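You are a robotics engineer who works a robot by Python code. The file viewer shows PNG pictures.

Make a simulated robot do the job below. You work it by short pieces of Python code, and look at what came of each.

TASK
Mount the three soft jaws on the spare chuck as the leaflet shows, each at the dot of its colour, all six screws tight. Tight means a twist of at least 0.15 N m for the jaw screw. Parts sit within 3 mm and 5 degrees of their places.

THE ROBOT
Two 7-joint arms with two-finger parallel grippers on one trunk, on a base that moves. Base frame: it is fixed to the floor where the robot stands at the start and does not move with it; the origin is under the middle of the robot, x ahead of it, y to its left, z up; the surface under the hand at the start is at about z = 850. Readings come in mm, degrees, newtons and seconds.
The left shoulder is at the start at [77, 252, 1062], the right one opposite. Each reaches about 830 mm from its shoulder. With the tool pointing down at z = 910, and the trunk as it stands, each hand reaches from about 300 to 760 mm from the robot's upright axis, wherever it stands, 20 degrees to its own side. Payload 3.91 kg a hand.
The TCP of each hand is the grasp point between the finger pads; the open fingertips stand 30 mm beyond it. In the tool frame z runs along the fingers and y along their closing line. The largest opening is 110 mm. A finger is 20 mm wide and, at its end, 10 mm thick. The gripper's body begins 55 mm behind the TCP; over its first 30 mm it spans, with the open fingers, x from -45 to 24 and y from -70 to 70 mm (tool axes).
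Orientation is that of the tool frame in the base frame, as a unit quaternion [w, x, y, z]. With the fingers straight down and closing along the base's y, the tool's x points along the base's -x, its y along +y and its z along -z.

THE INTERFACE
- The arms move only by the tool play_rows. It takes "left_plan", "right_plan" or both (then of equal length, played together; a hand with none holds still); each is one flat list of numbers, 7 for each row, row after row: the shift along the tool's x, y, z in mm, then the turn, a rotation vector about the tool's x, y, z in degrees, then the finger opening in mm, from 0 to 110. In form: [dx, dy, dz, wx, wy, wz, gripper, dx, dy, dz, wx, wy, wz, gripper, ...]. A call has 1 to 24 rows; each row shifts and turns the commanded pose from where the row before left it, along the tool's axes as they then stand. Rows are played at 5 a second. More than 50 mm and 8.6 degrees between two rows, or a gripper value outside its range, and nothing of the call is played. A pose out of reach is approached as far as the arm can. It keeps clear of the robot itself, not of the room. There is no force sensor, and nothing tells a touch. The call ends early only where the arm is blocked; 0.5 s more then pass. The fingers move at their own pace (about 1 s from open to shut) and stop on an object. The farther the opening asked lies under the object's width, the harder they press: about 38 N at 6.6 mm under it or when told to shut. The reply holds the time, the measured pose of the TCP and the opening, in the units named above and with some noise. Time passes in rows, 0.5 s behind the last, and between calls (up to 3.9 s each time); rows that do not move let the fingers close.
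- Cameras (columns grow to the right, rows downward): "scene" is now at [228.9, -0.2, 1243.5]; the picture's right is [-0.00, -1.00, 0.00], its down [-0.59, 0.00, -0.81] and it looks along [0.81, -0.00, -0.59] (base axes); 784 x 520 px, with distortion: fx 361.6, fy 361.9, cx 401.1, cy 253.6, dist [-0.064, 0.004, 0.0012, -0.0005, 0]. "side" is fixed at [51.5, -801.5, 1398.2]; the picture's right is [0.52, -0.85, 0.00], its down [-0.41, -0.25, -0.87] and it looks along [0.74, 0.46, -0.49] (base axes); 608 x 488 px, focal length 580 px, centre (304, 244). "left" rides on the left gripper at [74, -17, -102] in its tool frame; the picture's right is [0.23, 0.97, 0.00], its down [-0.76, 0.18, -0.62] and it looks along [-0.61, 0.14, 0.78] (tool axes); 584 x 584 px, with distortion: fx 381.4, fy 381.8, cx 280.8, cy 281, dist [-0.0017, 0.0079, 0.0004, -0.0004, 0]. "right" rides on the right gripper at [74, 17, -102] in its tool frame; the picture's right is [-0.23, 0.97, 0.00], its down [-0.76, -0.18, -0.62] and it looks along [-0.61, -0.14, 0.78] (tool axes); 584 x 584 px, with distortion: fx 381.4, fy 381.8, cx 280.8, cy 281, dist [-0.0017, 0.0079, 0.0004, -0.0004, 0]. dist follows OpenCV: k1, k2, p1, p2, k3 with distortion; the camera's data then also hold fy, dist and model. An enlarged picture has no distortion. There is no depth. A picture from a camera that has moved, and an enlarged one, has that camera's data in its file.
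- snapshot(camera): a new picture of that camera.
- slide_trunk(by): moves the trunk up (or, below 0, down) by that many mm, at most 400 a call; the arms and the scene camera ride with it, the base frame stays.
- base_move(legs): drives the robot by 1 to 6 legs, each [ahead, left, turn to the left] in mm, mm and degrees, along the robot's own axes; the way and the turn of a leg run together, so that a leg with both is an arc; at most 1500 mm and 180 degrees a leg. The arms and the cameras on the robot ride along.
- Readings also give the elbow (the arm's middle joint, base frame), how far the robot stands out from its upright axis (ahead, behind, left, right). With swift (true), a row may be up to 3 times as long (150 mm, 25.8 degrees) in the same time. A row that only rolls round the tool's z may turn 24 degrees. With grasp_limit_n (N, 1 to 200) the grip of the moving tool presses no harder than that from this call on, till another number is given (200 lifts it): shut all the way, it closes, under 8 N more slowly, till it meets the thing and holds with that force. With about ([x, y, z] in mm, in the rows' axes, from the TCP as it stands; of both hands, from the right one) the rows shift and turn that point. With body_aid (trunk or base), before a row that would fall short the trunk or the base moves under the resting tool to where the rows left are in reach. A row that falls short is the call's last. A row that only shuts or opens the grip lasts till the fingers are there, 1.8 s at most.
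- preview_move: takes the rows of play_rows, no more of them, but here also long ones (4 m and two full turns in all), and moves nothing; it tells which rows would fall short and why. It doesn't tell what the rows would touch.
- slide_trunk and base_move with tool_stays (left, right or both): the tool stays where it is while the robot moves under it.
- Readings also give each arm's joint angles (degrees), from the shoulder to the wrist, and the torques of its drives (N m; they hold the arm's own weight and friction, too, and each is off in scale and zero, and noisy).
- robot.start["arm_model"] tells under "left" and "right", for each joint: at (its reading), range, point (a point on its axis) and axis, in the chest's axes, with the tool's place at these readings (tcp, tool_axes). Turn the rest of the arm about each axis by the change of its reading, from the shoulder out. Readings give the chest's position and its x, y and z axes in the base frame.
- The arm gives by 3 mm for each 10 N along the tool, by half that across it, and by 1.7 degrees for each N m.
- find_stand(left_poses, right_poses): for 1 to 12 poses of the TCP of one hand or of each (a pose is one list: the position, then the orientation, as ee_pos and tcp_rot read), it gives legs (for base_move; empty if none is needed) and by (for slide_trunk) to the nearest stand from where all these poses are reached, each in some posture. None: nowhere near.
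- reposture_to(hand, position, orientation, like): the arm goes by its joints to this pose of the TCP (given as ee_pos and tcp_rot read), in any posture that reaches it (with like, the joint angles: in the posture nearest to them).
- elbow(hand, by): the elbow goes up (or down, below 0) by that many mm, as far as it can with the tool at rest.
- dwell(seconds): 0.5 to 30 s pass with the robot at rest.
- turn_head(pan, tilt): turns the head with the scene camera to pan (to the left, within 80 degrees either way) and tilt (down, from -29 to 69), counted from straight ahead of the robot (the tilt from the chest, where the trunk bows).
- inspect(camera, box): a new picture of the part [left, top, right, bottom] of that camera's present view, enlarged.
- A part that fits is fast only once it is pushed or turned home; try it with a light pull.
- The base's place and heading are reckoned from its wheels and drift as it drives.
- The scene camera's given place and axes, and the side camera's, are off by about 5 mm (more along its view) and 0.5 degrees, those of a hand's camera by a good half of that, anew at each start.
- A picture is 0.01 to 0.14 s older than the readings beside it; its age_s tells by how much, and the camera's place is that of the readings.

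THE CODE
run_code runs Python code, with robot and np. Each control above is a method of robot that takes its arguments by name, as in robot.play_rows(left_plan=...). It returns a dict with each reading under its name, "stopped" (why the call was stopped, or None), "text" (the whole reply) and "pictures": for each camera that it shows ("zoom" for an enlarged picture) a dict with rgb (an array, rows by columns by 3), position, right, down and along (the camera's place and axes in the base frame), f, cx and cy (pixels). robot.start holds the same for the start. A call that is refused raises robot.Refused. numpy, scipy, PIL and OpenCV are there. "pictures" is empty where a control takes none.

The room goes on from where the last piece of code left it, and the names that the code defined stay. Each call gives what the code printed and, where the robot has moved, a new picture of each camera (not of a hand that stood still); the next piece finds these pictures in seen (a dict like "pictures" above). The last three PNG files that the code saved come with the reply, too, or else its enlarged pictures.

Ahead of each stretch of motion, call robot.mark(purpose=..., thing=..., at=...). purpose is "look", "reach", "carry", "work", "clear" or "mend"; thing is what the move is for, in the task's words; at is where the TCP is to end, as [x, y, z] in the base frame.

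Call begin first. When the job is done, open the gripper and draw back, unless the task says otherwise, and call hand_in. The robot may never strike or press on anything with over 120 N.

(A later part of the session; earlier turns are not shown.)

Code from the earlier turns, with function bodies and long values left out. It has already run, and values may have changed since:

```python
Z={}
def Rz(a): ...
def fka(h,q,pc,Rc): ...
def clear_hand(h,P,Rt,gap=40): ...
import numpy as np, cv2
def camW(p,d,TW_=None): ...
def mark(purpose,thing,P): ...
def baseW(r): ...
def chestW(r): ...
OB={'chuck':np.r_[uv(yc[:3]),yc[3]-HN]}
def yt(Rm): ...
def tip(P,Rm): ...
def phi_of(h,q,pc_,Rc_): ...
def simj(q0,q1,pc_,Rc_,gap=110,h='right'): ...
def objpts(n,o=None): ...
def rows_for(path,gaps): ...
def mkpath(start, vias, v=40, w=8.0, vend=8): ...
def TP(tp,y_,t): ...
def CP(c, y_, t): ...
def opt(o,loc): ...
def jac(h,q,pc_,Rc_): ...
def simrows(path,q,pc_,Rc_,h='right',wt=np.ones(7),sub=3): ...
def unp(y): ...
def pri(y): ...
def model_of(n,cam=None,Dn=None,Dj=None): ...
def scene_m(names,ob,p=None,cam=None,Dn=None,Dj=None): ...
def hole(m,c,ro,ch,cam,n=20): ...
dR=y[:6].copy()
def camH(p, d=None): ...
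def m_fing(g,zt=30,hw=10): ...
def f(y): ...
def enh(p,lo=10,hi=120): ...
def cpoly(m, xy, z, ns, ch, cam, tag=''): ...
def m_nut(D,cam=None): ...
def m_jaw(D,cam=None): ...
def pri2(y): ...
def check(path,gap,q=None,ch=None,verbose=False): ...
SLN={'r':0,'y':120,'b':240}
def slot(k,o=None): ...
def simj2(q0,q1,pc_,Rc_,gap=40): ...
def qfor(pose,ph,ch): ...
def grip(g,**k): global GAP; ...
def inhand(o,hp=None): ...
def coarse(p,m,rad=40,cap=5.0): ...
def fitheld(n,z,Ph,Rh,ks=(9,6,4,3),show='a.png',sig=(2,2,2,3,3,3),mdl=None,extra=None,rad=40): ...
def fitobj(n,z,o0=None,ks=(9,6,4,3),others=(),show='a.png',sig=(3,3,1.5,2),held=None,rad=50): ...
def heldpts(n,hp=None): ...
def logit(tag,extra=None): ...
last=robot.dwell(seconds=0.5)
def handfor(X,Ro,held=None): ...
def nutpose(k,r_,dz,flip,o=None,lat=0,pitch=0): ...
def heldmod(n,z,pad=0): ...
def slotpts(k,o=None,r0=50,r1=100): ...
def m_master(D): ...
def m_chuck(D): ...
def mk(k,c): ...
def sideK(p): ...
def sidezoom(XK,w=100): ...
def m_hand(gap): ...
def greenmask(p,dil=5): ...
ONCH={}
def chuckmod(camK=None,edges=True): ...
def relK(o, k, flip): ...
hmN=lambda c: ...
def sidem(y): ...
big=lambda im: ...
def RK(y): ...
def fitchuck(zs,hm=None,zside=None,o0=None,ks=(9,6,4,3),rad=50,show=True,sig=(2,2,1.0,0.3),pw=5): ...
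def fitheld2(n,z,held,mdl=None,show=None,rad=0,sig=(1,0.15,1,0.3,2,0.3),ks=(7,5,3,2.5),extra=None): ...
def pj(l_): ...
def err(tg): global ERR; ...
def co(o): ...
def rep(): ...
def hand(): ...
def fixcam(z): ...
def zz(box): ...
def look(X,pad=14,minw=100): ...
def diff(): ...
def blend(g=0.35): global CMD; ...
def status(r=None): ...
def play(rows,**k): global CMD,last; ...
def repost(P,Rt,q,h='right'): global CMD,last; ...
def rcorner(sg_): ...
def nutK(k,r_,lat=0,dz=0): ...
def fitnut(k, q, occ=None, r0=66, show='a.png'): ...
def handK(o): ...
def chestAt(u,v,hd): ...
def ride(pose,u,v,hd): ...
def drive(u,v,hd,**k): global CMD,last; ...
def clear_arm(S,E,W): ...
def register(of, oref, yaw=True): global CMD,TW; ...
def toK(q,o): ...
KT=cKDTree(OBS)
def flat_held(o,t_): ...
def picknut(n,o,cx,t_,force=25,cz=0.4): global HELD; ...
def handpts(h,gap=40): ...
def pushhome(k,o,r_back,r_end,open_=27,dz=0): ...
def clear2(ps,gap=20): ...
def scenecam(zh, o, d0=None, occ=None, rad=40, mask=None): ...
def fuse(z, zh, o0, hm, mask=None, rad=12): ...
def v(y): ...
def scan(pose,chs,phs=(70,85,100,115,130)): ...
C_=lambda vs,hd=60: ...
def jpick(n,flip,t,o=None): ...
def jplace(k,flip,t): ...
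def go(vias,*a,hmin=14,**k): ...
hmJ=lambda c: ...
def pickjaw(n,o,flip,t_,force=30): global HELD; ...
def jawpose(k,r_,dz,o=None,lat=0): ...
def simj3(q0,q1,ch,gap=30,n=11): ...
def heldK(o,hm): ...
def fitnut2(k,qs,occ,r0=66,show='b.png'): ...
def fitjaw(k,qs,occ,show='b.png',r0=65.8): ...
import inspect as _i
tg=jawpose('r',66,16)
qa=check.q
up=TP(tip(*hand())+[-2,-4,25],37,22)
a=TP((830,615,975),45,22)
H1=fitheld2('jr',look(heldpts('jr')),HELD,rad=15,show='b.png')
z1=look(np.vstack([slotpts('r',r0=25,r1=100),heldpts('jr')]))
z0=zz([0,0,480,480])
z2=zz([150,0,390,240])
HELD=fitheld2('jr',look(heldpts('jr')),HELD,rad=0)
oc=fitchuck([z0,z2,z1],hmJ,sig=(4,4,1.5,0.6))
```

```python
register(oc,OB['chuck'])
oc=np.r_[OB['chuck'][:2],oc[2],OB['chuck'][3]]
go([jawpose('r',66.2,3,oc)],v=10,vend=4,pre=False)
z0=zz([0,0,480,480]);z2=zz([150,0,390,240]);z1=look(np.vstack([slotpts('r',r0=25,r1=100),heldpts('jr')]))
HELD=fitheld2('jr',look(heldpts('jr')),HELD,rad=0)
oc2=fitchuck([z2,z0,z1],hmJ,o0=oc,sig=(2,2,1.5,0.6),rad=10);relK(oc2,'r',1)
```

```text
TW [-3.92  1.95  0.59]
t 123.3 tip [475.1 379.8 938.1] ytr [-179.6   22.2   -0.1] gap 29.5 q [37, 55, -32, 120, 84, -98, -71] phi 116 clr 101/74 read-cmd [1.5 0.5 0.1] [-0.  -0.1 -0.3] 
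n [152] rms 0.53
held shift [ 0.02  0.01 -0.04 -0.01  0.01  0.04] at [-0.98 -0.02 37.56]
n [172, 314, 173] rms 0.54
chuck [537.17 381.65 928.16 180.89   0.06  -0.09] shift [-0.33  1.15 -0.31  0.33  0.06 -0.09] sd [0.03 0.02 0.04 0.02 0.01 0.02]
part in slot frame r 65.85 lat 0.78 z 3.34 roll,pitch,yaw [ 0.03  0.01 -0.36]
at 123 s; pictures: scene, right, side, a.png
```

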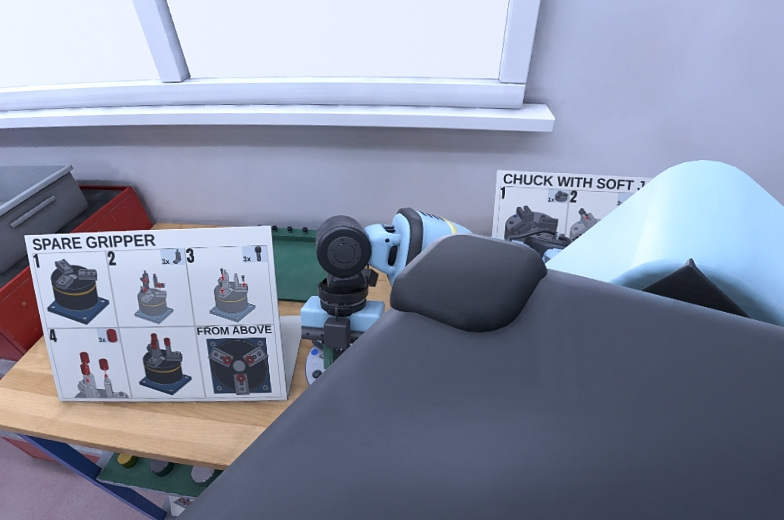

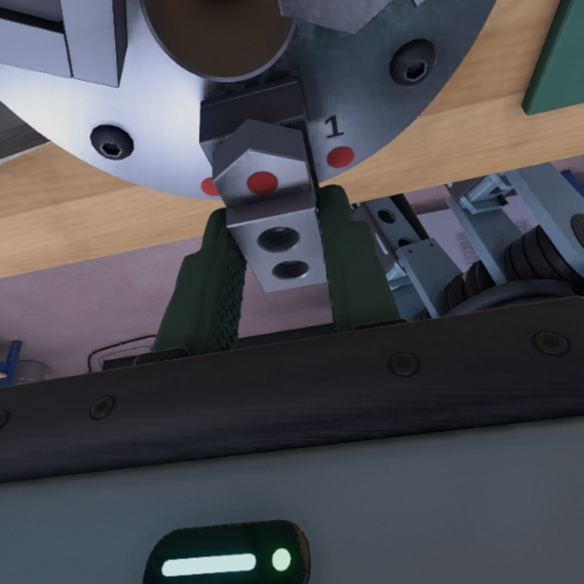

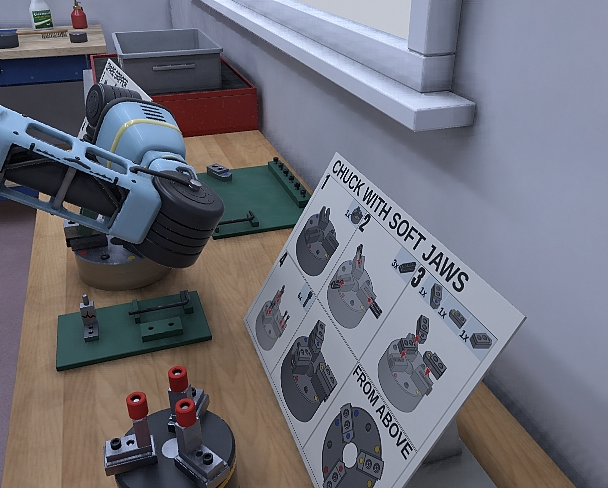

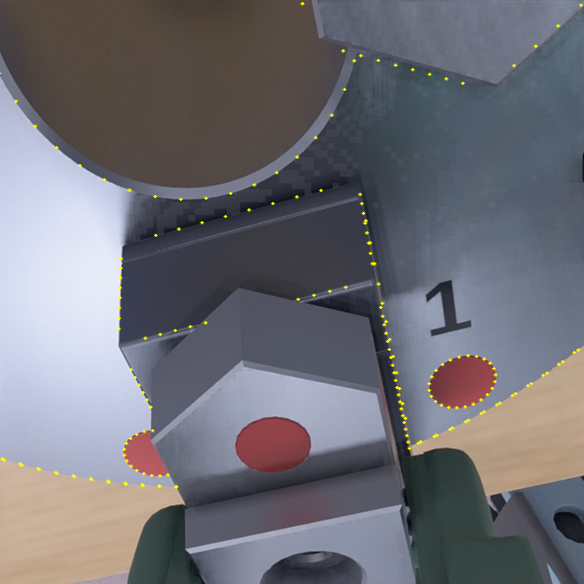

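```python
tq0=np.array(last['right_joint torques']) if 'right_joint torques' in last else None
print([k for k in last.keys()])
go([jawpose('r',66.1,1.5,oc2),jawpose('r',66.1,-0.8,oc2)],v=3,vend=2,pre=False)
z0=zz([0,0,480,480]);z2=zz([150,0,390,240]);z1=look(np.vstack([slotpts('r',r0=25,r1=100),heldpts('jr')]))
HELD=fitheld2('jr',look(heldpts('jr')),HELD,rad=0)
oc3=fitchuck([z2,z0,z1],hmJ,o0=oc2,sig=(2,2,1.5,0.6),rad=0);relK(oc3,'r',1)
```

```text
['stopped', 'text', 'clock', 'left_ee_pos', 'left_tcp_rot', 'left_finger_gap', 'left_joint angles', 'left_joint torques', 'left_elbow', 'right_ee_pos', 'right_tcp_rot', 'right_finger_gap', 'right_joint angles', 'right_joint torques', 'right_elbow', "right joints allow a turn about the tool's z of", 'trunk travel left (down, up)', 'robot x, y, heading', 'stands out', 'chest position', 'chest axes', 'head pan, tilt', 'pictures']
t 124.0 tip [474.8 380.6 934. ] ytr [-179.2   22.2   -0.1] gap 29.5 q [37, 54, -32, 120, 83, -98, -72] phi 116 clr 99/72 read-cmd [-1.   0.5  1.6] [ 0.1  0.  -0.2] 
n [152] rms 0.53
held shift [ 0.01  0.    0.   -0.02  0.01  0.02] at [-0.98 -0.01 37.56]
n [157, 306, 156] rms 0.53
chuck [537.32 381.39 926.88 180.82   0.01  -0.1 ] shift [ 0.15 -0.26 -1.28 -0.07  0.01 -0.1 ] sd [0.03 0.02 0.04 0.02 0.01 0.02]
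part in slot frame r 66.25 lat -0.18 z 0.48 roll,pitch,yaw [0.02 0.01 0.06]
at 124 s; pictures: scene, side, a.png
```

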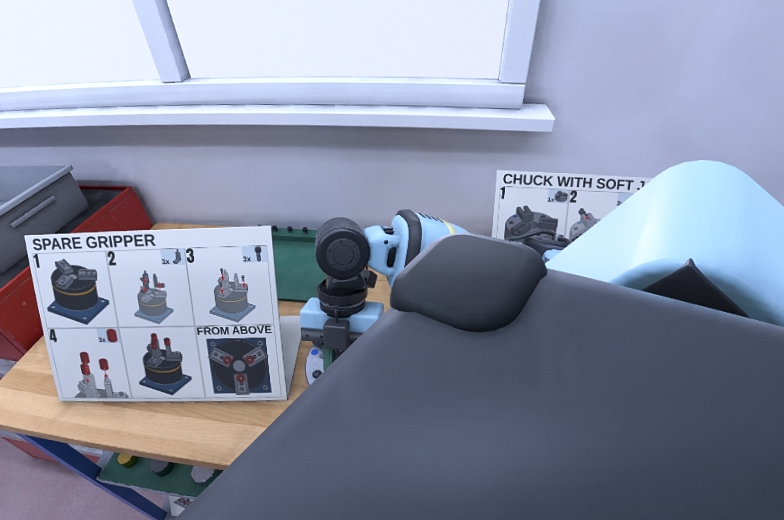

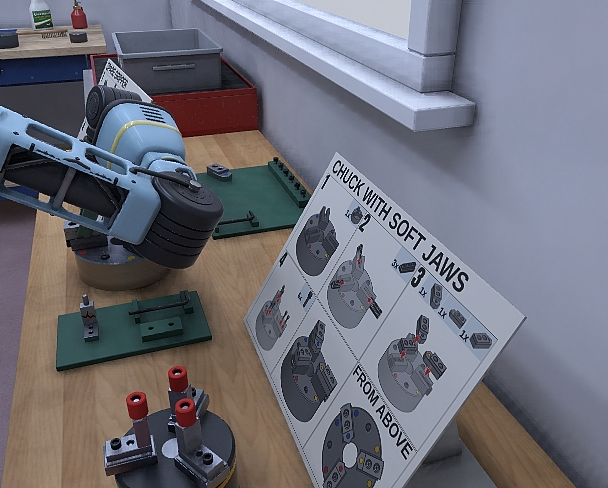

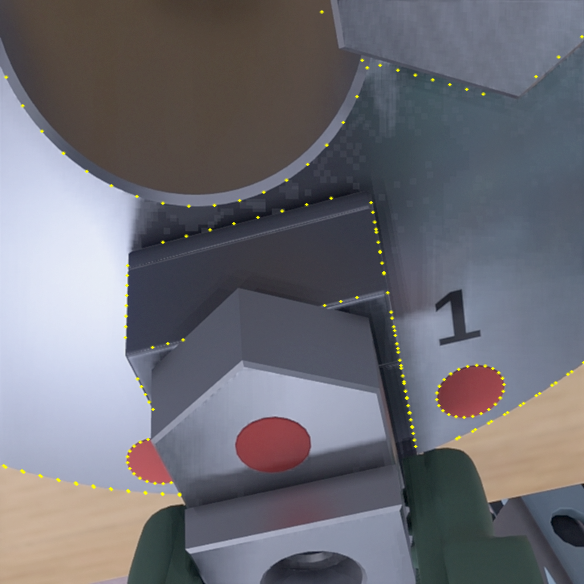

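```python
mark('clear','red soft jaw',hand()[0]+[0,0,45])
P,Rm=hand();e=Rz(slot('r',oc3)[3])[:,0]
go([(P+[0,0,1.2]-0.25*e,Rm)],v=3,vend=2,pre=False,quiet=True);grip(46)
P,Rm=hand();go([(P+[0,0,25],Rm),(P+[0,0,45]-e*12,Rm)],v=20,vend=6)
z0=zz([0,0,480,480]);z1=look(np.vstack([slotpts('r',r0=20,r1=100),opt(slot('r'),(92,0,22))]))
ONCH['jr']=('j',np.r_[Rz(SLN['r'])@[66,0,0.45],180.])
oc4=fitchuck([z0,z1],None,o0=oc2,sig=(2,2,1.5,0.6),rad=10)
y=fitjaw('r',[toK(camW(z1,dR,z1['TW']),oc4)],handK(oc4),r0=66)
```

```text
gap 45.9
plan: rows 4 margin 12 arm 102 hand 75 lowest 1010 tip 126 err -0.0 q end [42, 56, -29, 121, 90, -103, -70] phi 117
t 126.1 tip [487.1 380.8 980.2] ytr [-179.2   22.2   -0.1] gap 45.9 q [43, 57, -32, 120, 90, -101, -70] phi 115 clr 109/81 read-cmd [ 0.5  1.5 -0.8] [ 0.   0.1 -0.2] 
n [555, 428] rms 0.57
chuck [536.5  381.32 928.3  180.88  -0.03  -0.11] shift [-0.67 -0.33  0.14 -0.01 -0.03 -0.11] sd [0.03 0.02 0.04 0.02 0.02 0.02]
n [193] rms 0.56
jaw r [66.13 -0.13  0.39 -0.03]
at 126 s; pictures: scene, right, side, a.png, b.png
```

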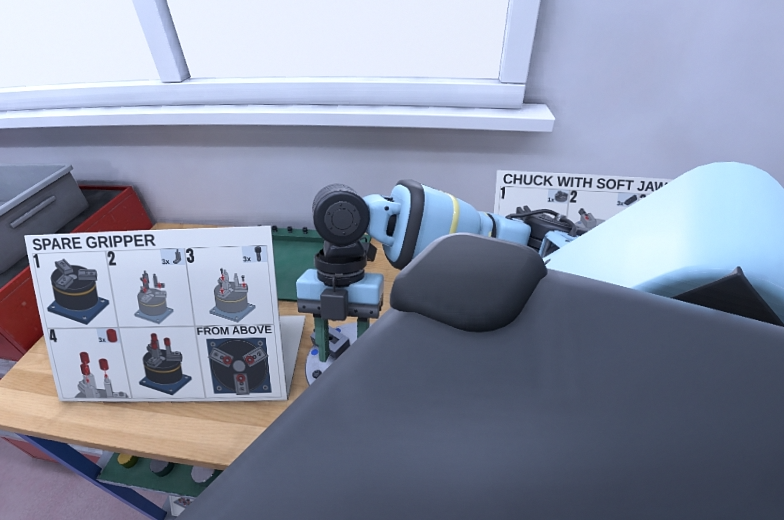

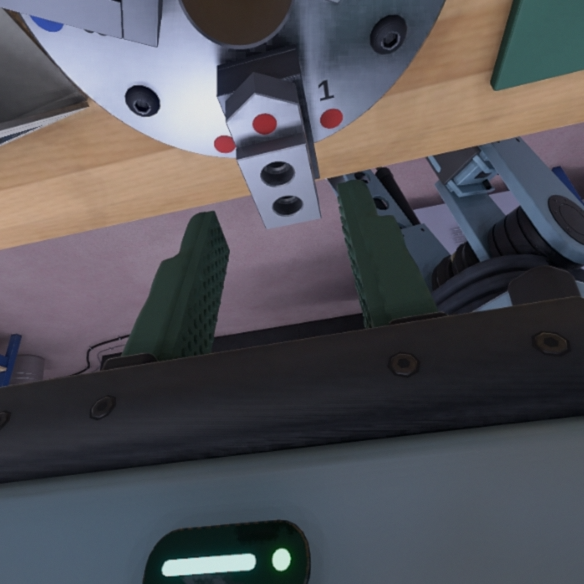

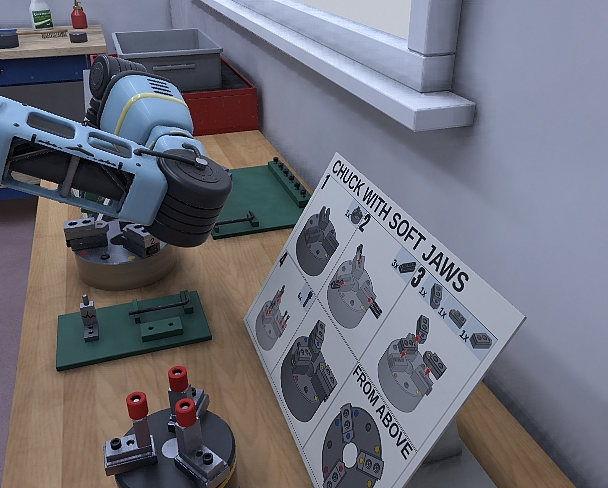

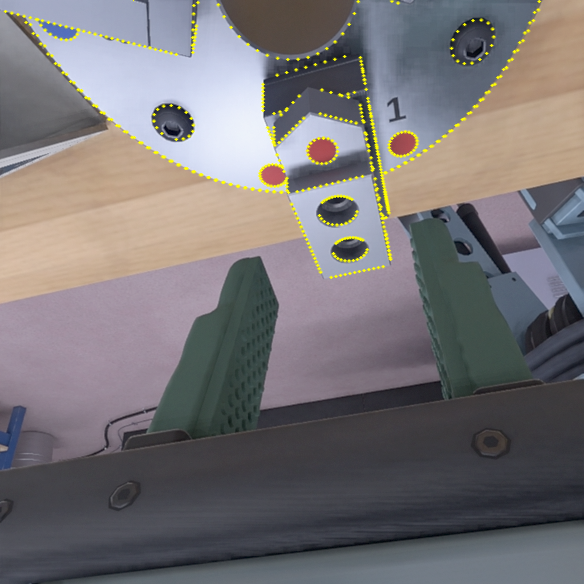

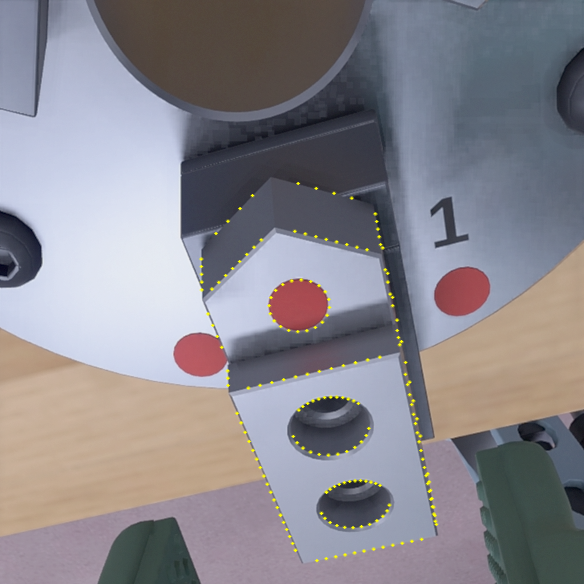

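```python
ONCH['jr']=('j',np.r_[Rz(SLN['r'])@[66.1,-0.1,0.4],180.])
for t in (22,26,30,33):
    g=jpick('jb',1,t);print(t,np.round(yt(g[1])),clear2(g,48),clear2((g[0]+[0,0,32],g[1]),48));scan(g,C_([450,480,510]))
```

```text
22 [114.  22.   0.] (np.float64(116.3), [23.0, -58.0, -100.0], 80) (np.float64(116.4), [23.0, -58.0, -100.0], 60)
    450 33/m40/50 26/m50/51 19/m47/49 13/m40/45 8/m33/40 q4 52
    480 37/m40/56 31/m54/56 23/m47/54 17/m39/49 12/m31/43 q4 59
    510 39/m40/61 32/m54/61 23/m46/58 17/m38/53 12/m30/46 q4 65
26 [114.  26.   0.] (np.float64(113.5), [23.0, -58.0, -100.0], 80) (np.float64(113.4), [23.0, -58.0, -100.0], 59)
    450 35/m37/52 31/m50/52 26/m49/50 21/m42/46 16/m35/41 q4 52
    480 38/m39/57 34/m54/57 29/m48/55 24/m41/50 18/m33/44 q4 59
    510 40/m40/62 34/m55/62 29/m48/59 24/m40/53 18/m32/46 q4 64
30 [114.  30.   0.] (np.float64(110.7), [23.0, -58.0, -100.0], 82) (np.float64(110.8), [23.0, -58.0, -100.0], 59)
    450 37/m32/53 34/m48/53 32/m50/51 28/m44/47 23/m37/42 q4 52
    480 40/m34/58 37/m50/58 33/m50/56 31/m43/51 24/m35/44 q4 58
    510 41/m35/63 37/m51/63 33/m50/59 30/m41/53 24/m33/46 q4 63
33 [114.  33.   0.] (np.float64(108.8), [23.0, -58.0, -100.0], 84) (np.float64(108.8), [23.0, -58.0, -100.0], 60)
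    450 39/m28/53 37/m45/53 35/m49/51 33/m45/47 28/m38/42 q4 51
    480 42/m30/59 39/m46/59 37/m51/56 34/m44/51 29/m36/45 q4 57
    510 43/m31/64 39/m47/63 36/m51/60 34/m43/54 28/m35/47 q4 63
at 126 s; pictures: none, as the robot has not moved
```

```python
register(oc4,OB['chuck'])
def seq(steps,q=None,ch=None,pose=None,gap=48,verbose=False):
    # dry run of row moves and drives
    q=np.array(last['right_joint angles']) if q is None else q;ch=ch or chestW(last);pose=pose or hand();b=baseW(last)
    for s in steps:
        if isinstance(s,tuple):
            ch2=chestAt(*s);o=[]
            for a in np.linspace(0,1,10):
                c=chestAt(*(np.r_[b[0],b[1]]*(1-a)+np.array(s)*a));S,E,W,P,Rm,*_=fka('right',q,*c);o.append((clear_arm(S,E,W),clear_hand('right',P,Rm,gap)[0],KT.query(tip(P,Rm))[0]))
            A=Rz(s[2]-b[1]);pose=(A@(pose[0]-np.r_[b[0],0])+[s[0],s[1],0],A@pose[1]);b=(np.array(s[:2],float),s[2]);ch=ch2;print('drive',s,np.min(o,0).round(),tip(*pose).round())
        else:
            check(mkpath(pose,s,40,8,8),gap,q,ch,verbose);q=check.q;pose=s[-1]
    return q
g=jpick('jb',1,27);pre=(g[0]+[0,0,32],g[1])
tg=jpick(None,1,27,np.r_[opt(slot('b'),(66,0,16)),slot('b')[3]+180]);tg2=(tg[0]-[0,0,16],tg[1])
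for ya in (70,90):
  for v1 in (170,200,230):
    print(ya,v1);seq([[TP((640,350,1000),130,24),TP((800,385,985),ya,27)],(97,480,60),[pre],[g],[TP(tip(*g)+[0,0,30],114,27),TP((800,640,975),ya,27)],(97,v1,60),[TP((660,380,985),65,27),tg],[tg2]])
```

```text
TW [-4.93  2.77  0.91]
70 170
plan: rows 16 margin 15 arm 77 hand 81 lowest 1047 tip 133 err -0.0 q end [33, 73, -19, 94, 75, -68, -1] phi 104
drive (97, 480, 60) [ 52.  84. 173.] [800. 638. 985.]
plan: rows 8 margin 36 arm 23 hand 57 lowest 963 tip 169 err -0.0 q end [54, 51, -30, 63, 80, -79, -60] phi 120
plan: rows 3 margin 37 arm 24 hand 64 lowest 931 tip 164 err -0.0 q end [52, 49, -30, 59, 79, -76, -63] phi 120
plan: rows 9 margin 36 arm 20 hand 58 lowest 944 tip 165 err -0.0 q end [33, 73, -19, 94, 75, -67, -1] phi 103
drive (97, 170, 60) [ 51.  67. 173.] [800. 330. 975.]
plan: rows 9 margin 21 arm 65 hand 69 lowest 1014 tip 71 err -0.0 q end [43, 48, -37, 122, 40, -92, 47] phi 121
plan: rows 2 margin 22 arm 122 hand 65 lowest 998 tip 72 err -0.0 q end [41, 48, -37, 121, 39, -89, 46] phi 120
70 200
plan: rows 16 margin 15 arm 77 hand 81 lowest 1047 tip 133 err -0.0 q end [33, 73, -19, 94, 75, -68, -1] phi 104
drive (97, 480, 60) [ 52.  84. 173.] [800. 638. 985.]
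plan: rows 8 margin 36 arm 23 hand 57 lowest 963 tip 169 err -0.0 q end [54, 51, -30, 63, 80, -79, -60] phi 120
plan: rows 3 margin 37 arm 24 hand 64 lowest 931 tip 164 err -0.0 q end [52, 49, -30, 59, 79, -76, -63] phi 120
plan: rows 9 margin 36 arm 20 hand 58 lowest 944 tip 165 err -0.0 q end [33, 73, -19, 94, 75, -67, -1] phi 103
drive (97, 200, 60) [ 51.  85. 173.] [800. 360. 975.]
plan: rows 9 margin 16 arm 74 hand 69 lowest 1014 tip 71 err -0.0 q end [38, 53, -34, 127, 42, -90, 48] phi 118
plan: rows 2 margin 17 arm 122 hand 65 lowest 998 tip 72 err -0.0 q end [37, 53, -35, 126, 40, -88, 48] phi 117
70 230
plan: rows 16 margin 15 arm 77 hand 81 lowest 1047 tip 133 err -0.0 q end [33, 73, -19, 94, 75, -68, -1] phi 104
drive (97, 480, 60) [ 52.  84. 173.] [800. 638. 985.]
plan: rows 8 margin 36 arm 23 hand 57 lowest 963 tip 169 err -0.0 q end [54, 51, -30, 63, 80, -79, -60] phi 120
plan: rows 3 margin 37 arm 24 hand 64 lowest 931 tip 164 err -0.0 q end [52, 49, -30, 59, 79, -76, -63] phi 120
plan: rows 9 margin 36 arm 20 hand 58 lowest 944 tip 165 err -0.0 q end [33, 73, -19, 94, 75, -67, -1] phi 103
drive (97, 230, 60) [ 51.  85. 173.] [800. 390. 975.]
plan: rows 9 margin 11 arm 83 hand 69 lowest 1014 tip 71 err -0.0 q end [33, 58, -30, 132, 43, -88, 49] phi 114
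plan: rows 2 margin 12 arm 126 hand 65 lowest 998 tip 72 err -0.0 q end [31, 58, -31, 131, 41, -86, 49] phi 113
90 170
plan: rows 14 margin 15 arm 51 hand 51 lowest 1047 tip 133 err -0.0 q end [37, 70, -19, 85, 85, -73, -29] phi 107
drive (97, 480, 60) [ 50.  50. 173.] [800. 638. 985.]
plan: rows 5 margin 35 arm 23 hand 46 lowest 963 tip 169 err -0.0 q end [53, 51, -30, 63, 79, -79, -60] phi 120
plan: rows 3 margin 36 arm 23 hand 64 lowest 931 tip 164 err -0.0 q end [52, 49, -30, 59, 79, -76, -63] phi 120
plan: rows 6 margin 36 arm 22 hand 50 lowest 946 tip 166 err -0.0 q end [37, 70, -19, 85, 84, -72, -29] phi 107
drive (97, 170, 60) [ 32.  34. 173.] [800. 330. 975.]
plan: rows 9 margin 21 arm 45 hand 47 lowest 1014 tip 71 err -0.0 q end [43, 48, -36, 122, 40, -92, 47] phi 121
plan: rows 2 margin 22 arm 122 hand 65 lowest 998 tip 72 err -0.0 q end [41, 48, -37, 121, 39, -89, 46] phi 120
90 200
plan: rows 14 margin 15 arm 51 hand 51 lowest 1047 tip 133 err -0.0 q end [37, 70, -19, 85, 85, -73, -29] phi 107
drive (97, 480, 60) [ 50.  50. 173.] [800. 638. 985.]
plan: rows 5 margin 35 arm 23 hand 46 lowest 963 tip 169 err -0.0 q end [53, 51, -30, 63, 79, -79, -60] phi 120
plan: rows 3 margin 36 arm 23 hand 64 lowest 931 tip 164 err -0.0 q end [52, 49, -30, 59, 79, -76, -63] phi 120
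plan: rows 6 margin 36 arm 22 hand 50 lowest 946 tip 166 err -0.0 q end [37, 70, -19, 85, 84, -72, -29] phi 107
drive (97, 200, 60) [ 43.  51. 173.] [800. 360. 975.]
plan: rows 9 margin 16 arm 54 hand 69 lowest 1014 tip 71 err -0.0 q end [38, 53, -34, 127, 42, -90, 48] phi 118
plan: rows 2 margin 17 arm 122 hand 65 lowest 998 tip 72 err -0.0 q end [36, 53, -34, 126, 40, -88, 48] phi 117
90 230
plan: rows 14 margin 15 arm 51 hand 51 lowest 1047 tip 133 err -0.0 q end [37, 70, -19, 85, 85, -73, -29] phi 107
drive (97, 480, 60) [ 50.  50. 173.] [800. 638. 985.]
plan: rows 5 margin 35 arm 23 hand 46 lowest 963 tip 169 err -0.0 q end [53, 51, -30, 63, 79, -79, -60] phi 120
plan: rows 3 margin 36 arm 23 hand 64 lowest 931 tip 164 err -0.0 q end [52, 49, -30, 59, 79, -76, -63] phi 120
plan: rows 6 margin 36 arm 22 hand 50 lowest 946 tip 166 err -0.0 q end [37, 70, -19, 85, 84, -72, -29] phi 107
drive (97, 230, 60) [ 51.  51. 173.] [800. 390. 975.]
plan: rows 9 margin 11 arm 65 hand 69 lowest 1014 tip 71 err -0.0 q end [32, 58, -30, 132, 43, -88, 49] phi 114
plan: rows 2 margin 12 arm 126 hand 65 lowest 998 tip 72 err -0.0 q end [31, 58, -31, 131, 41, -86, 49] phi 113
at 126 s; pictures: none, as the robot has not moved
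```

```python
mark('reach','blue soft jaw',g[0])
go([TP((640,350,1000),130,24),TP((800,385,985),75,27)],gap=48,v=42)
drive(97,480,60)
go([pre],v=35,vend=8)
z=look(objpts('jb'));o_b=fitobj('jb',z,rad=50,sig=(5,5,1.5,3))
```

```text
plan: rows 16 margin 15 arm 72 hand 76 lowest 1047 tip 133 err -0.0 q end [34, 73, -19, 92, 78, -69, -8] phi 104
t 129.6 tip [799.1 384.5 984.8] ytr [75.  27.  -0.1] gap 47.6 q [33, 72, -19, 92, 77, -69, -7] phi 104 clr 74/78 read-cmd [-1.7 -0.8 -0.3] [-0.  -0.1 -0.1] 
ride clearance [ 58.  80. 176. 984.]
base [ 96.18 480.8 ] 60.1 None
t 132.0 tip [797.7 639.5 984.6] ytr [75.  27.  -0.1] gap 47.6 q [33, 72, -19, 92, 77, -69, -8] phi 104 clr 56/79 read-cmd [ 0.1 -1.  -0.6] [ 0.  -0.2  0.1] 
plan: rows 7 margin 36 arm 21 hand 56 lowest 963 tip 169 err -0.0 q end [53, 50, -30, 62, 79, -79, -61] phi 120
t 133.9 tip [774.4 723.7 901.3] ytr [114.6  27.1  -0.1] gap 47.6 q [52, 50, -30, 62, 79, -79, -61] phi 121 clr 20/58 read-cmd [-0.4  0.5  0.5] [ 0.1 -0.1  0.3] 
n [185] rms 0.57
jb [777.09 725.13 862.31 -65.91] shift [ 3.49 -0.51  0.83 -0.38] sd [0.02 0.04 0.04 0.03]
at 134 s; pictures: scene, right, left, side, a.png
```

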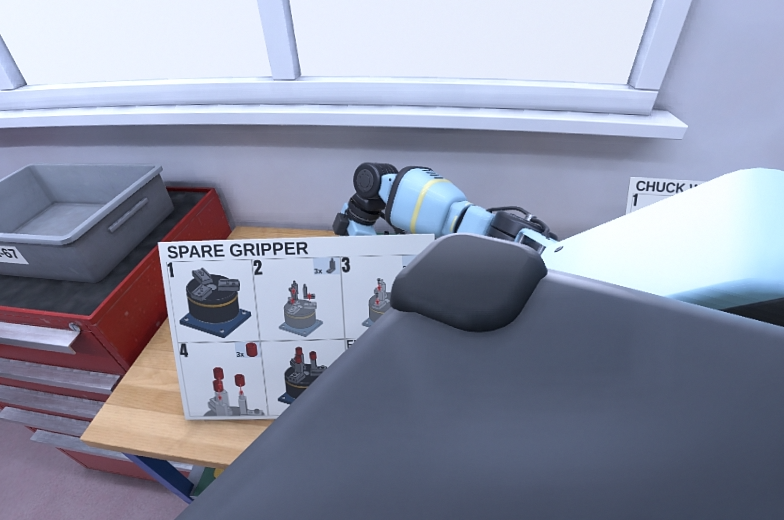

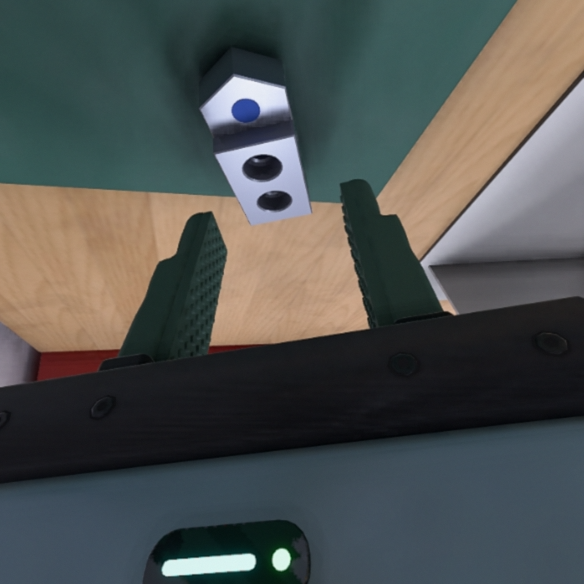

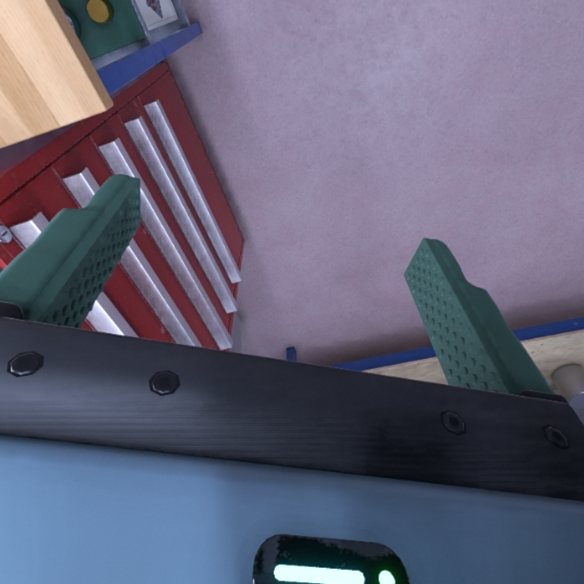

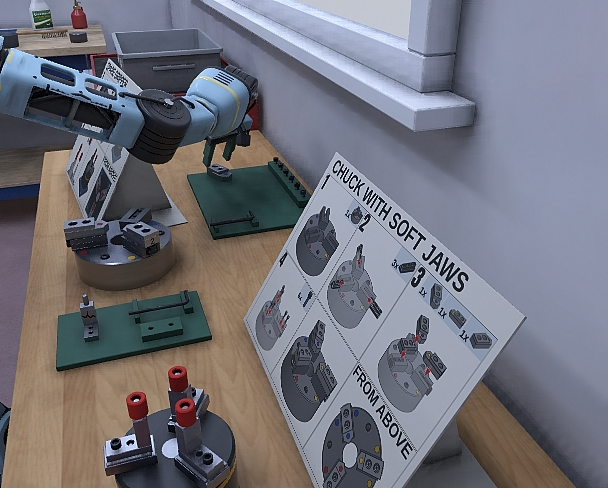

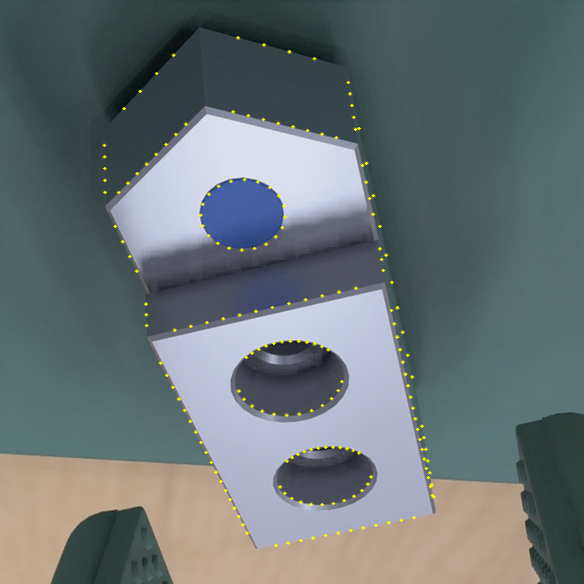

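```python
o2=pickjaw('jb',o_b,1,27)
assert 28<last['right_finger_gap']<31.5
mark('carry','blue soft jaw',jawpose('b',66,0)[0])
up=TP(tip(*hand())+[2,-4,26],114,27);a=TP((800,640,975),72,27)
go([up,a],v=30)
H1=fitheld2('jb',look(heldpts('jb')),HELD,rad=15,show='b.png');print(last['right_finger_gap'])
```

```text
n [187] rms 0.54
jb [777.06 725.2  863.14 -65.88] shift [-0.03  0.07  0.83  0.03] sd [0.01 0.04 0.03 0.03]
corner in jaw [11.42 -0.01  2.17]
gap 29.8
n [151] rms 0.46
held shift [-0.04 -0.03  0.03 -0.06 -0.21 -0.04] at [ 0.77 -0.03 37.15]
plan: rows 8 margin 37 arm 22 hand 52 lowest 945 tip 169 err -0.0 q end [32, 72, -18, 92, 75, -68, -4] phi 104
t 138.3 tip [799.9 639.9 975.1] ytr [72. 27.  0.] gap 29.9 q [32, 72, -19, 92, 75, -68, -4] phi 104 clr 50/81 read-cmd [-0.2 -0.2  0.2] [0.  0.  0.1] 
n [150] rms 0.47
held shift [-0.07  0.    0.09 -0.02 -0.   -0.03] at [ 0.7  -0.02 37.24]
29.9
at 138 s; pictures: scene, right, side, b.png
```

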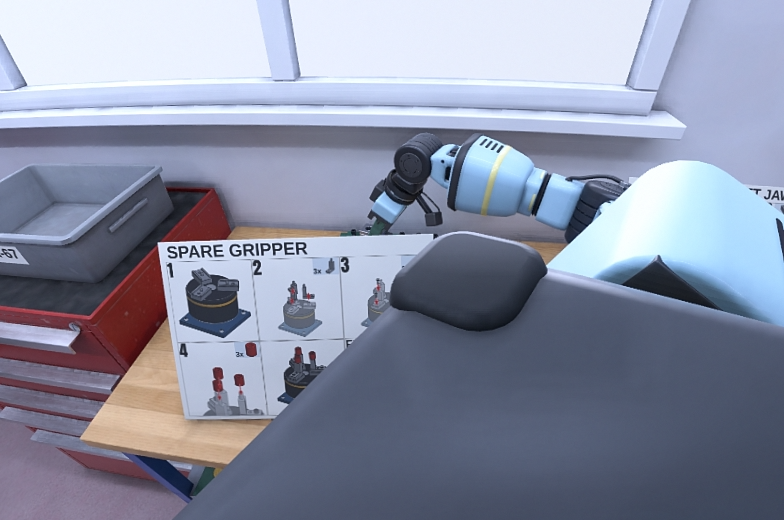

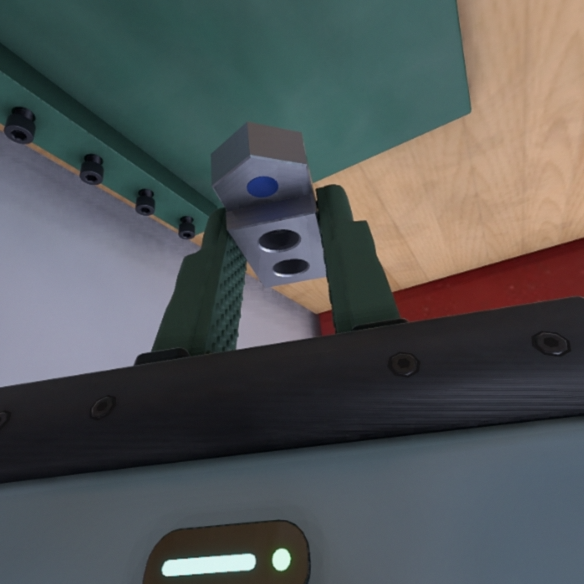

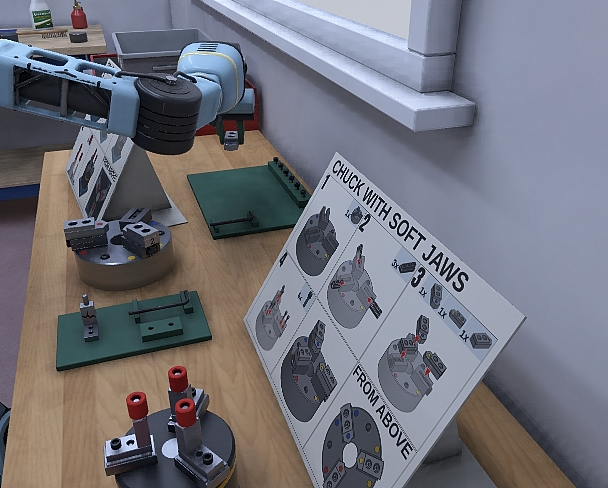

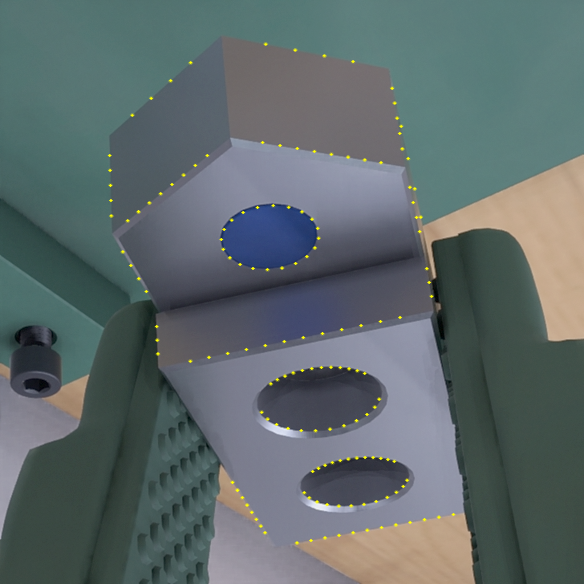

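```python
HELD=H1
drive(97,205,60)
go([TP((670,385,985),65,27),TP((590,425,975),61,27),jawpose('b',66,14)],v=38)
z0=zz([0,0,480,480]);z2=zz([150,0,390,240]);z1=look(np.vstack([slotpts('b',r0=25,r1=100),heldpts('jb')]));zs=sidezoom(Rz(SLN['b'])@[56,0,10],90)
HELD=fitheld2('jb',look(heldpts('jb')),HELD,rad=0)
oc=fitchuck([z0,z2,z1],hmJ,sig=(4,4,1.5,0.6));relK(oc,'b',1)
```

```text
ride clearance [ 51.  84. 175. 975.]
base [100.85 202.65] 60.1 None
t 140.8 tip [803.2 362.5 975. ] ytr [72.1 27.   0. ] gap 29.9 q [32, 72, -19, 92, 75, -68, -4] phi 104 clr 66/78 read-cmd [-3.1  2.4 -0.2] [-0.1  0.   0.1] 
plan: rows 9 margin 16 arm 72 hand 68 lowest 1011 tip 71 err -0.0 q end [35, 54, -33, 127, 41, -89, 48] phi 117
t 143.0 tip [567.5 436.7 949.1] ytr [60.5 26.7  0. ] gap 29.9 q [36, 53, -34, 126, 41, -90, 48] phi 118 clr 125/68 read-cmd [-2.   1.9 -0.3] [-0.   0.1  0.1] 
n [151] rms 0.48
held shift [-0.04  0.    0.12 -0.03 -0.07 -0.03] at [ 0.66 -0.02 37.37]
n [298, 192, 202] rms 0.58
chuck [537.75 379.16 928.09 180.46  -0.06  -0.08] shift [ 0.25 -1.34 -0.41 -0.1  -0.06 -0.08] sd [0.03 0.03 0.04 0.02 0.02 0.01]
part in slot frame r 67.46 lat 2.52 z 14.13 roll,pitch,yaw [ 0.06 -0.02  0.21]
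at 143 s; pictures: scene, right, left, side, a.png
```

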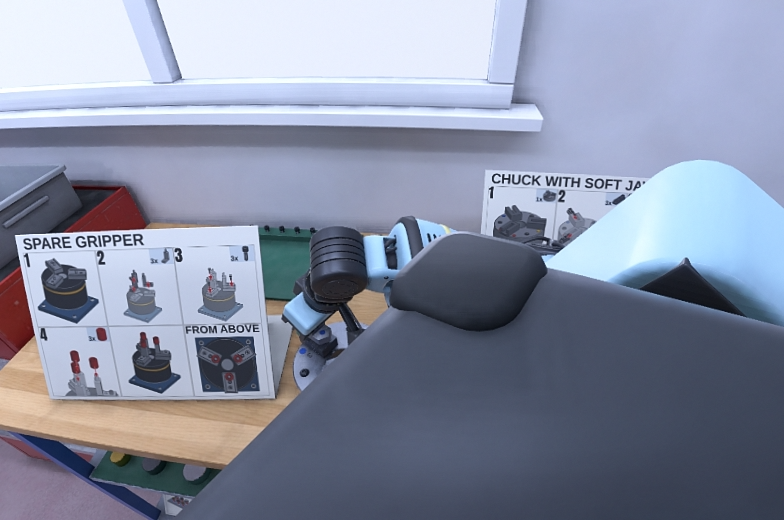

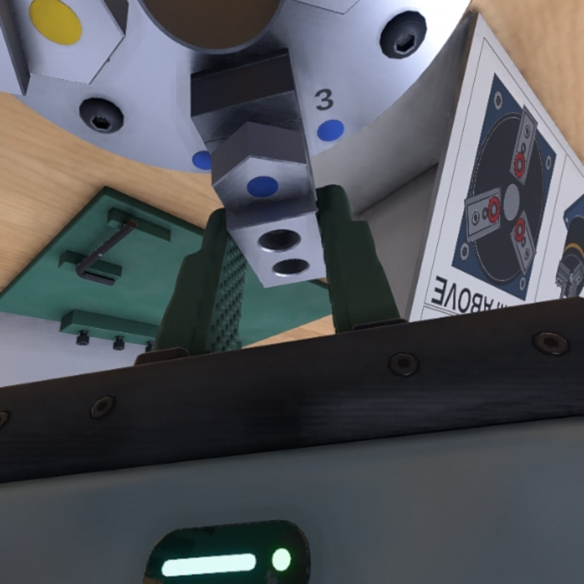

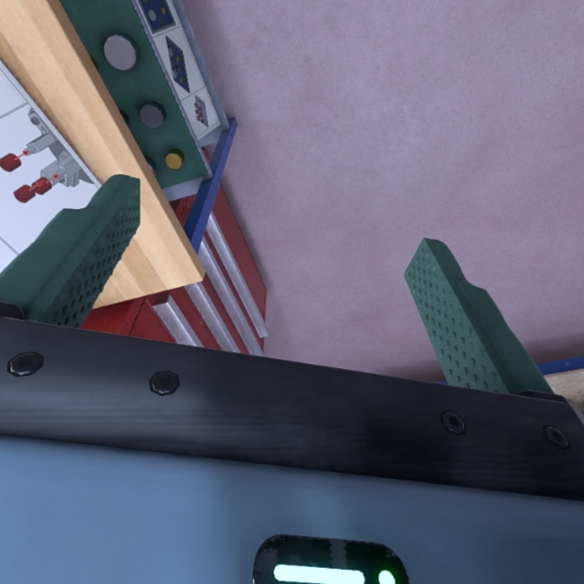

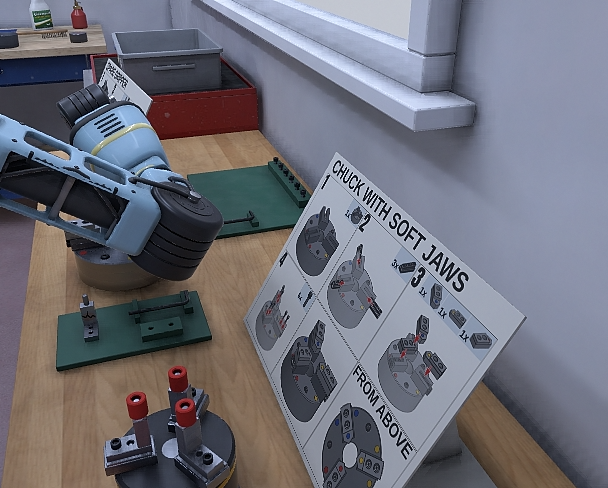

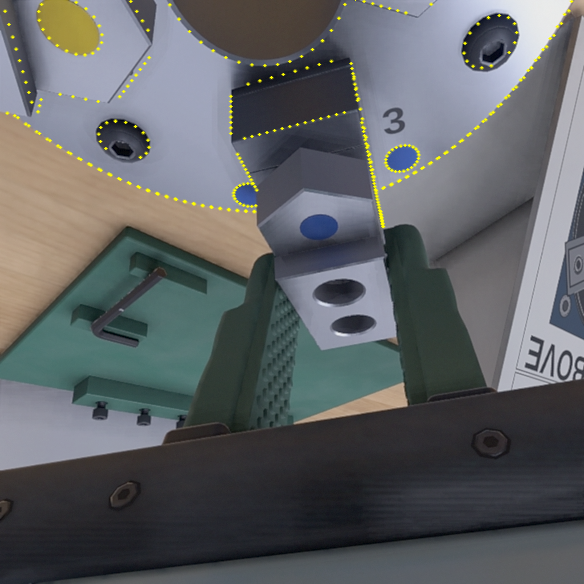

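```python
Z['keyb']=zz([20,190,190,360])
register(oc,OB['chuck']);oc=np.r_[OB['chuck'][:2],oc[2],OB['chuck'][3]]
go([jawpose('b',66,3,oc)],v=10,vend=4,pre=False)
def meas(k,n,oc,rad=0):
    global HELD,z0,z1,z2
    z0=zz([0,0,480,480]);z2=zz([130,0,410,280]);z1=look(np.vstack([slotpts(k,r0=25,r1=100),heldpts(n)]))
    HELD=fitheld2(n,look(heldpts(n)),HELD,rad=0)
    o=fitchuck([z0,z2,z1],hmJ,o0=oc,sig=(2,2,1.5,0.6),rad=rad);return o,relK(o,k,1)[0]
oc2,X=meas('b','jb',oc,10)
```

```text
TW [-4.66  1.43  0.81]
t 143.9 tip [568.6 435.6 938. ] ytr [60.4 26.7 -0. ] gap 29.9 q [34, 53, -34, 126, 40, -88, 48] phi 117 clr 126/65 read-cmd [ 0.4  1.7 -0.2] [-0.1 -0.1 -0.1] 
n [149] rms 0.51
held shift [ 0.02  0.01 -0.02 -0.01  0.01 -0.01] at [ 0.68 -0.01 37.35]
n [280, 180, 168] rms 0.52
chuck [537.93 381.16 928.26 180.64  -0.07   0.06] shift [ 0.43  0.66  0.18  0.08 -0.07  0.06] sd [0.02 0.02 0.03 0.02 0.01 0.01]
part in slot frame r 65.19 lat -0.03 z 2.84 roll,pitch,yaw [ 0.01  0.01 -0.07]
at 144 s; pictures: scene, right, side, a.png
```

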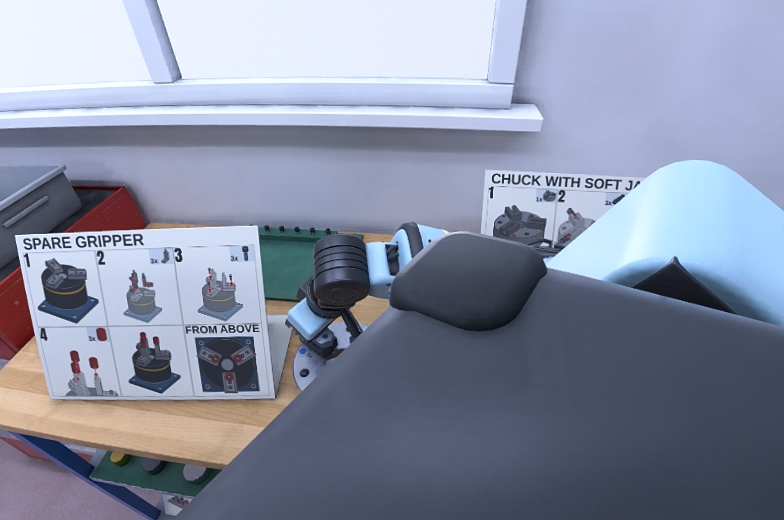

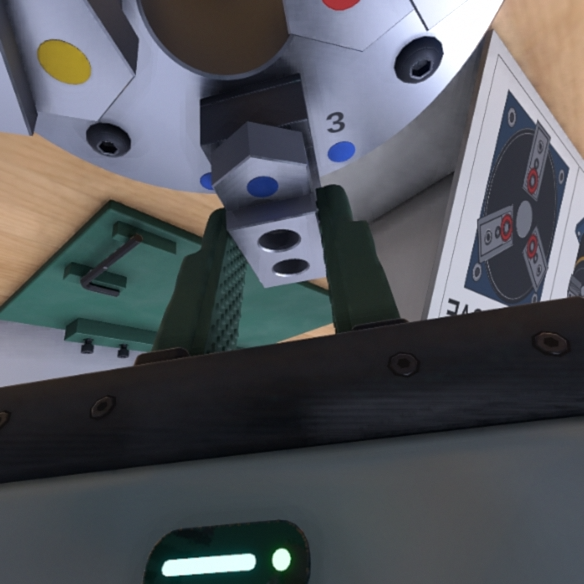

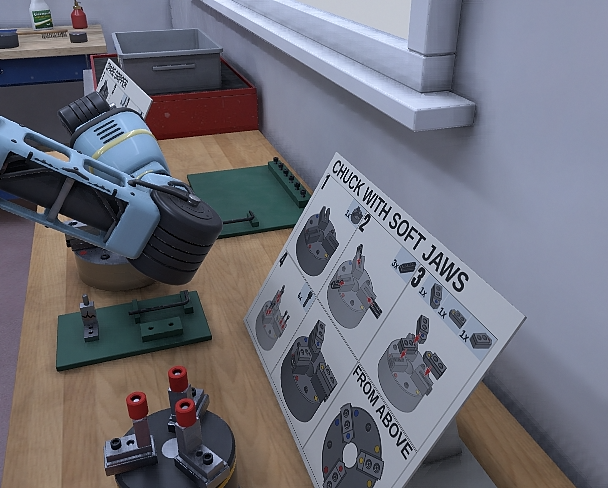

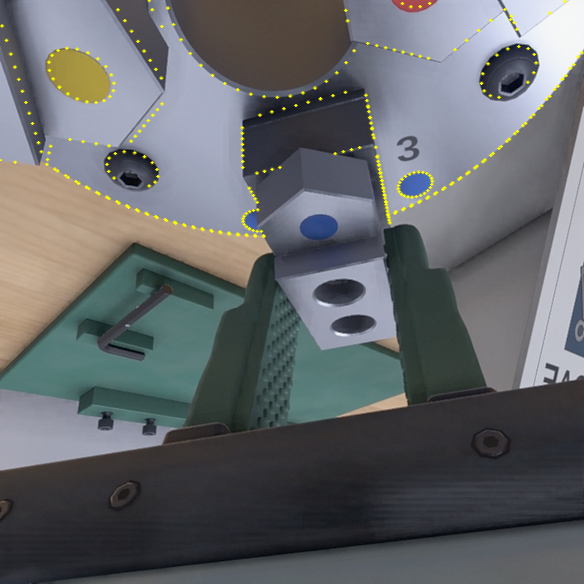

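```python
go([jawpose('b',65.95,1.5,oc2),jawpose('b',65.95,-0.6,oc2)],v=3,vend=2,pre=False)
oc3,X=meas('b','jb',oc2)
y=fitjaw('y',[toK(camW(z0,dR,z0['TW']),oc3)],heldK(oc3,hmJ),r0=65.8)
```

```text
t 144.7 tip [568.9 436.3 934.5] ytr [60.5 26.7 -0.1] gap 29.9 q [34, 53, -34, 126, 39, -88, 48] phi 117 clr 126/63 read-cmd [-1.3  1.2  1.4] [-0.  -0.1 -0. ] 
n [149] rms 0.53
held shift [-0.    0.01 -0.01 -0.02 -0.01 -0.01] at [ 0.68  0.   37.34]
n [280, 179, 158] rms 0.53
chuck [537.97 380.67 927.29 180.68  -0.08   0.06] shift [ 0.05 -0.48 -0.98  0.04 -0.08  0.06] sd [0.02 0.02 0.03 0.02 0.01 0.01]
part in slot frame r 66.35 lat 0.24 z 0.39 roll,pitch,yaw [ 0.01 -0.01 -0.02]
n [51] rms 0.64
jaw y [66.7   0.43  0.49 -0.1 ]
at 145 s; pictures: scene, side, a.png, b.png
```

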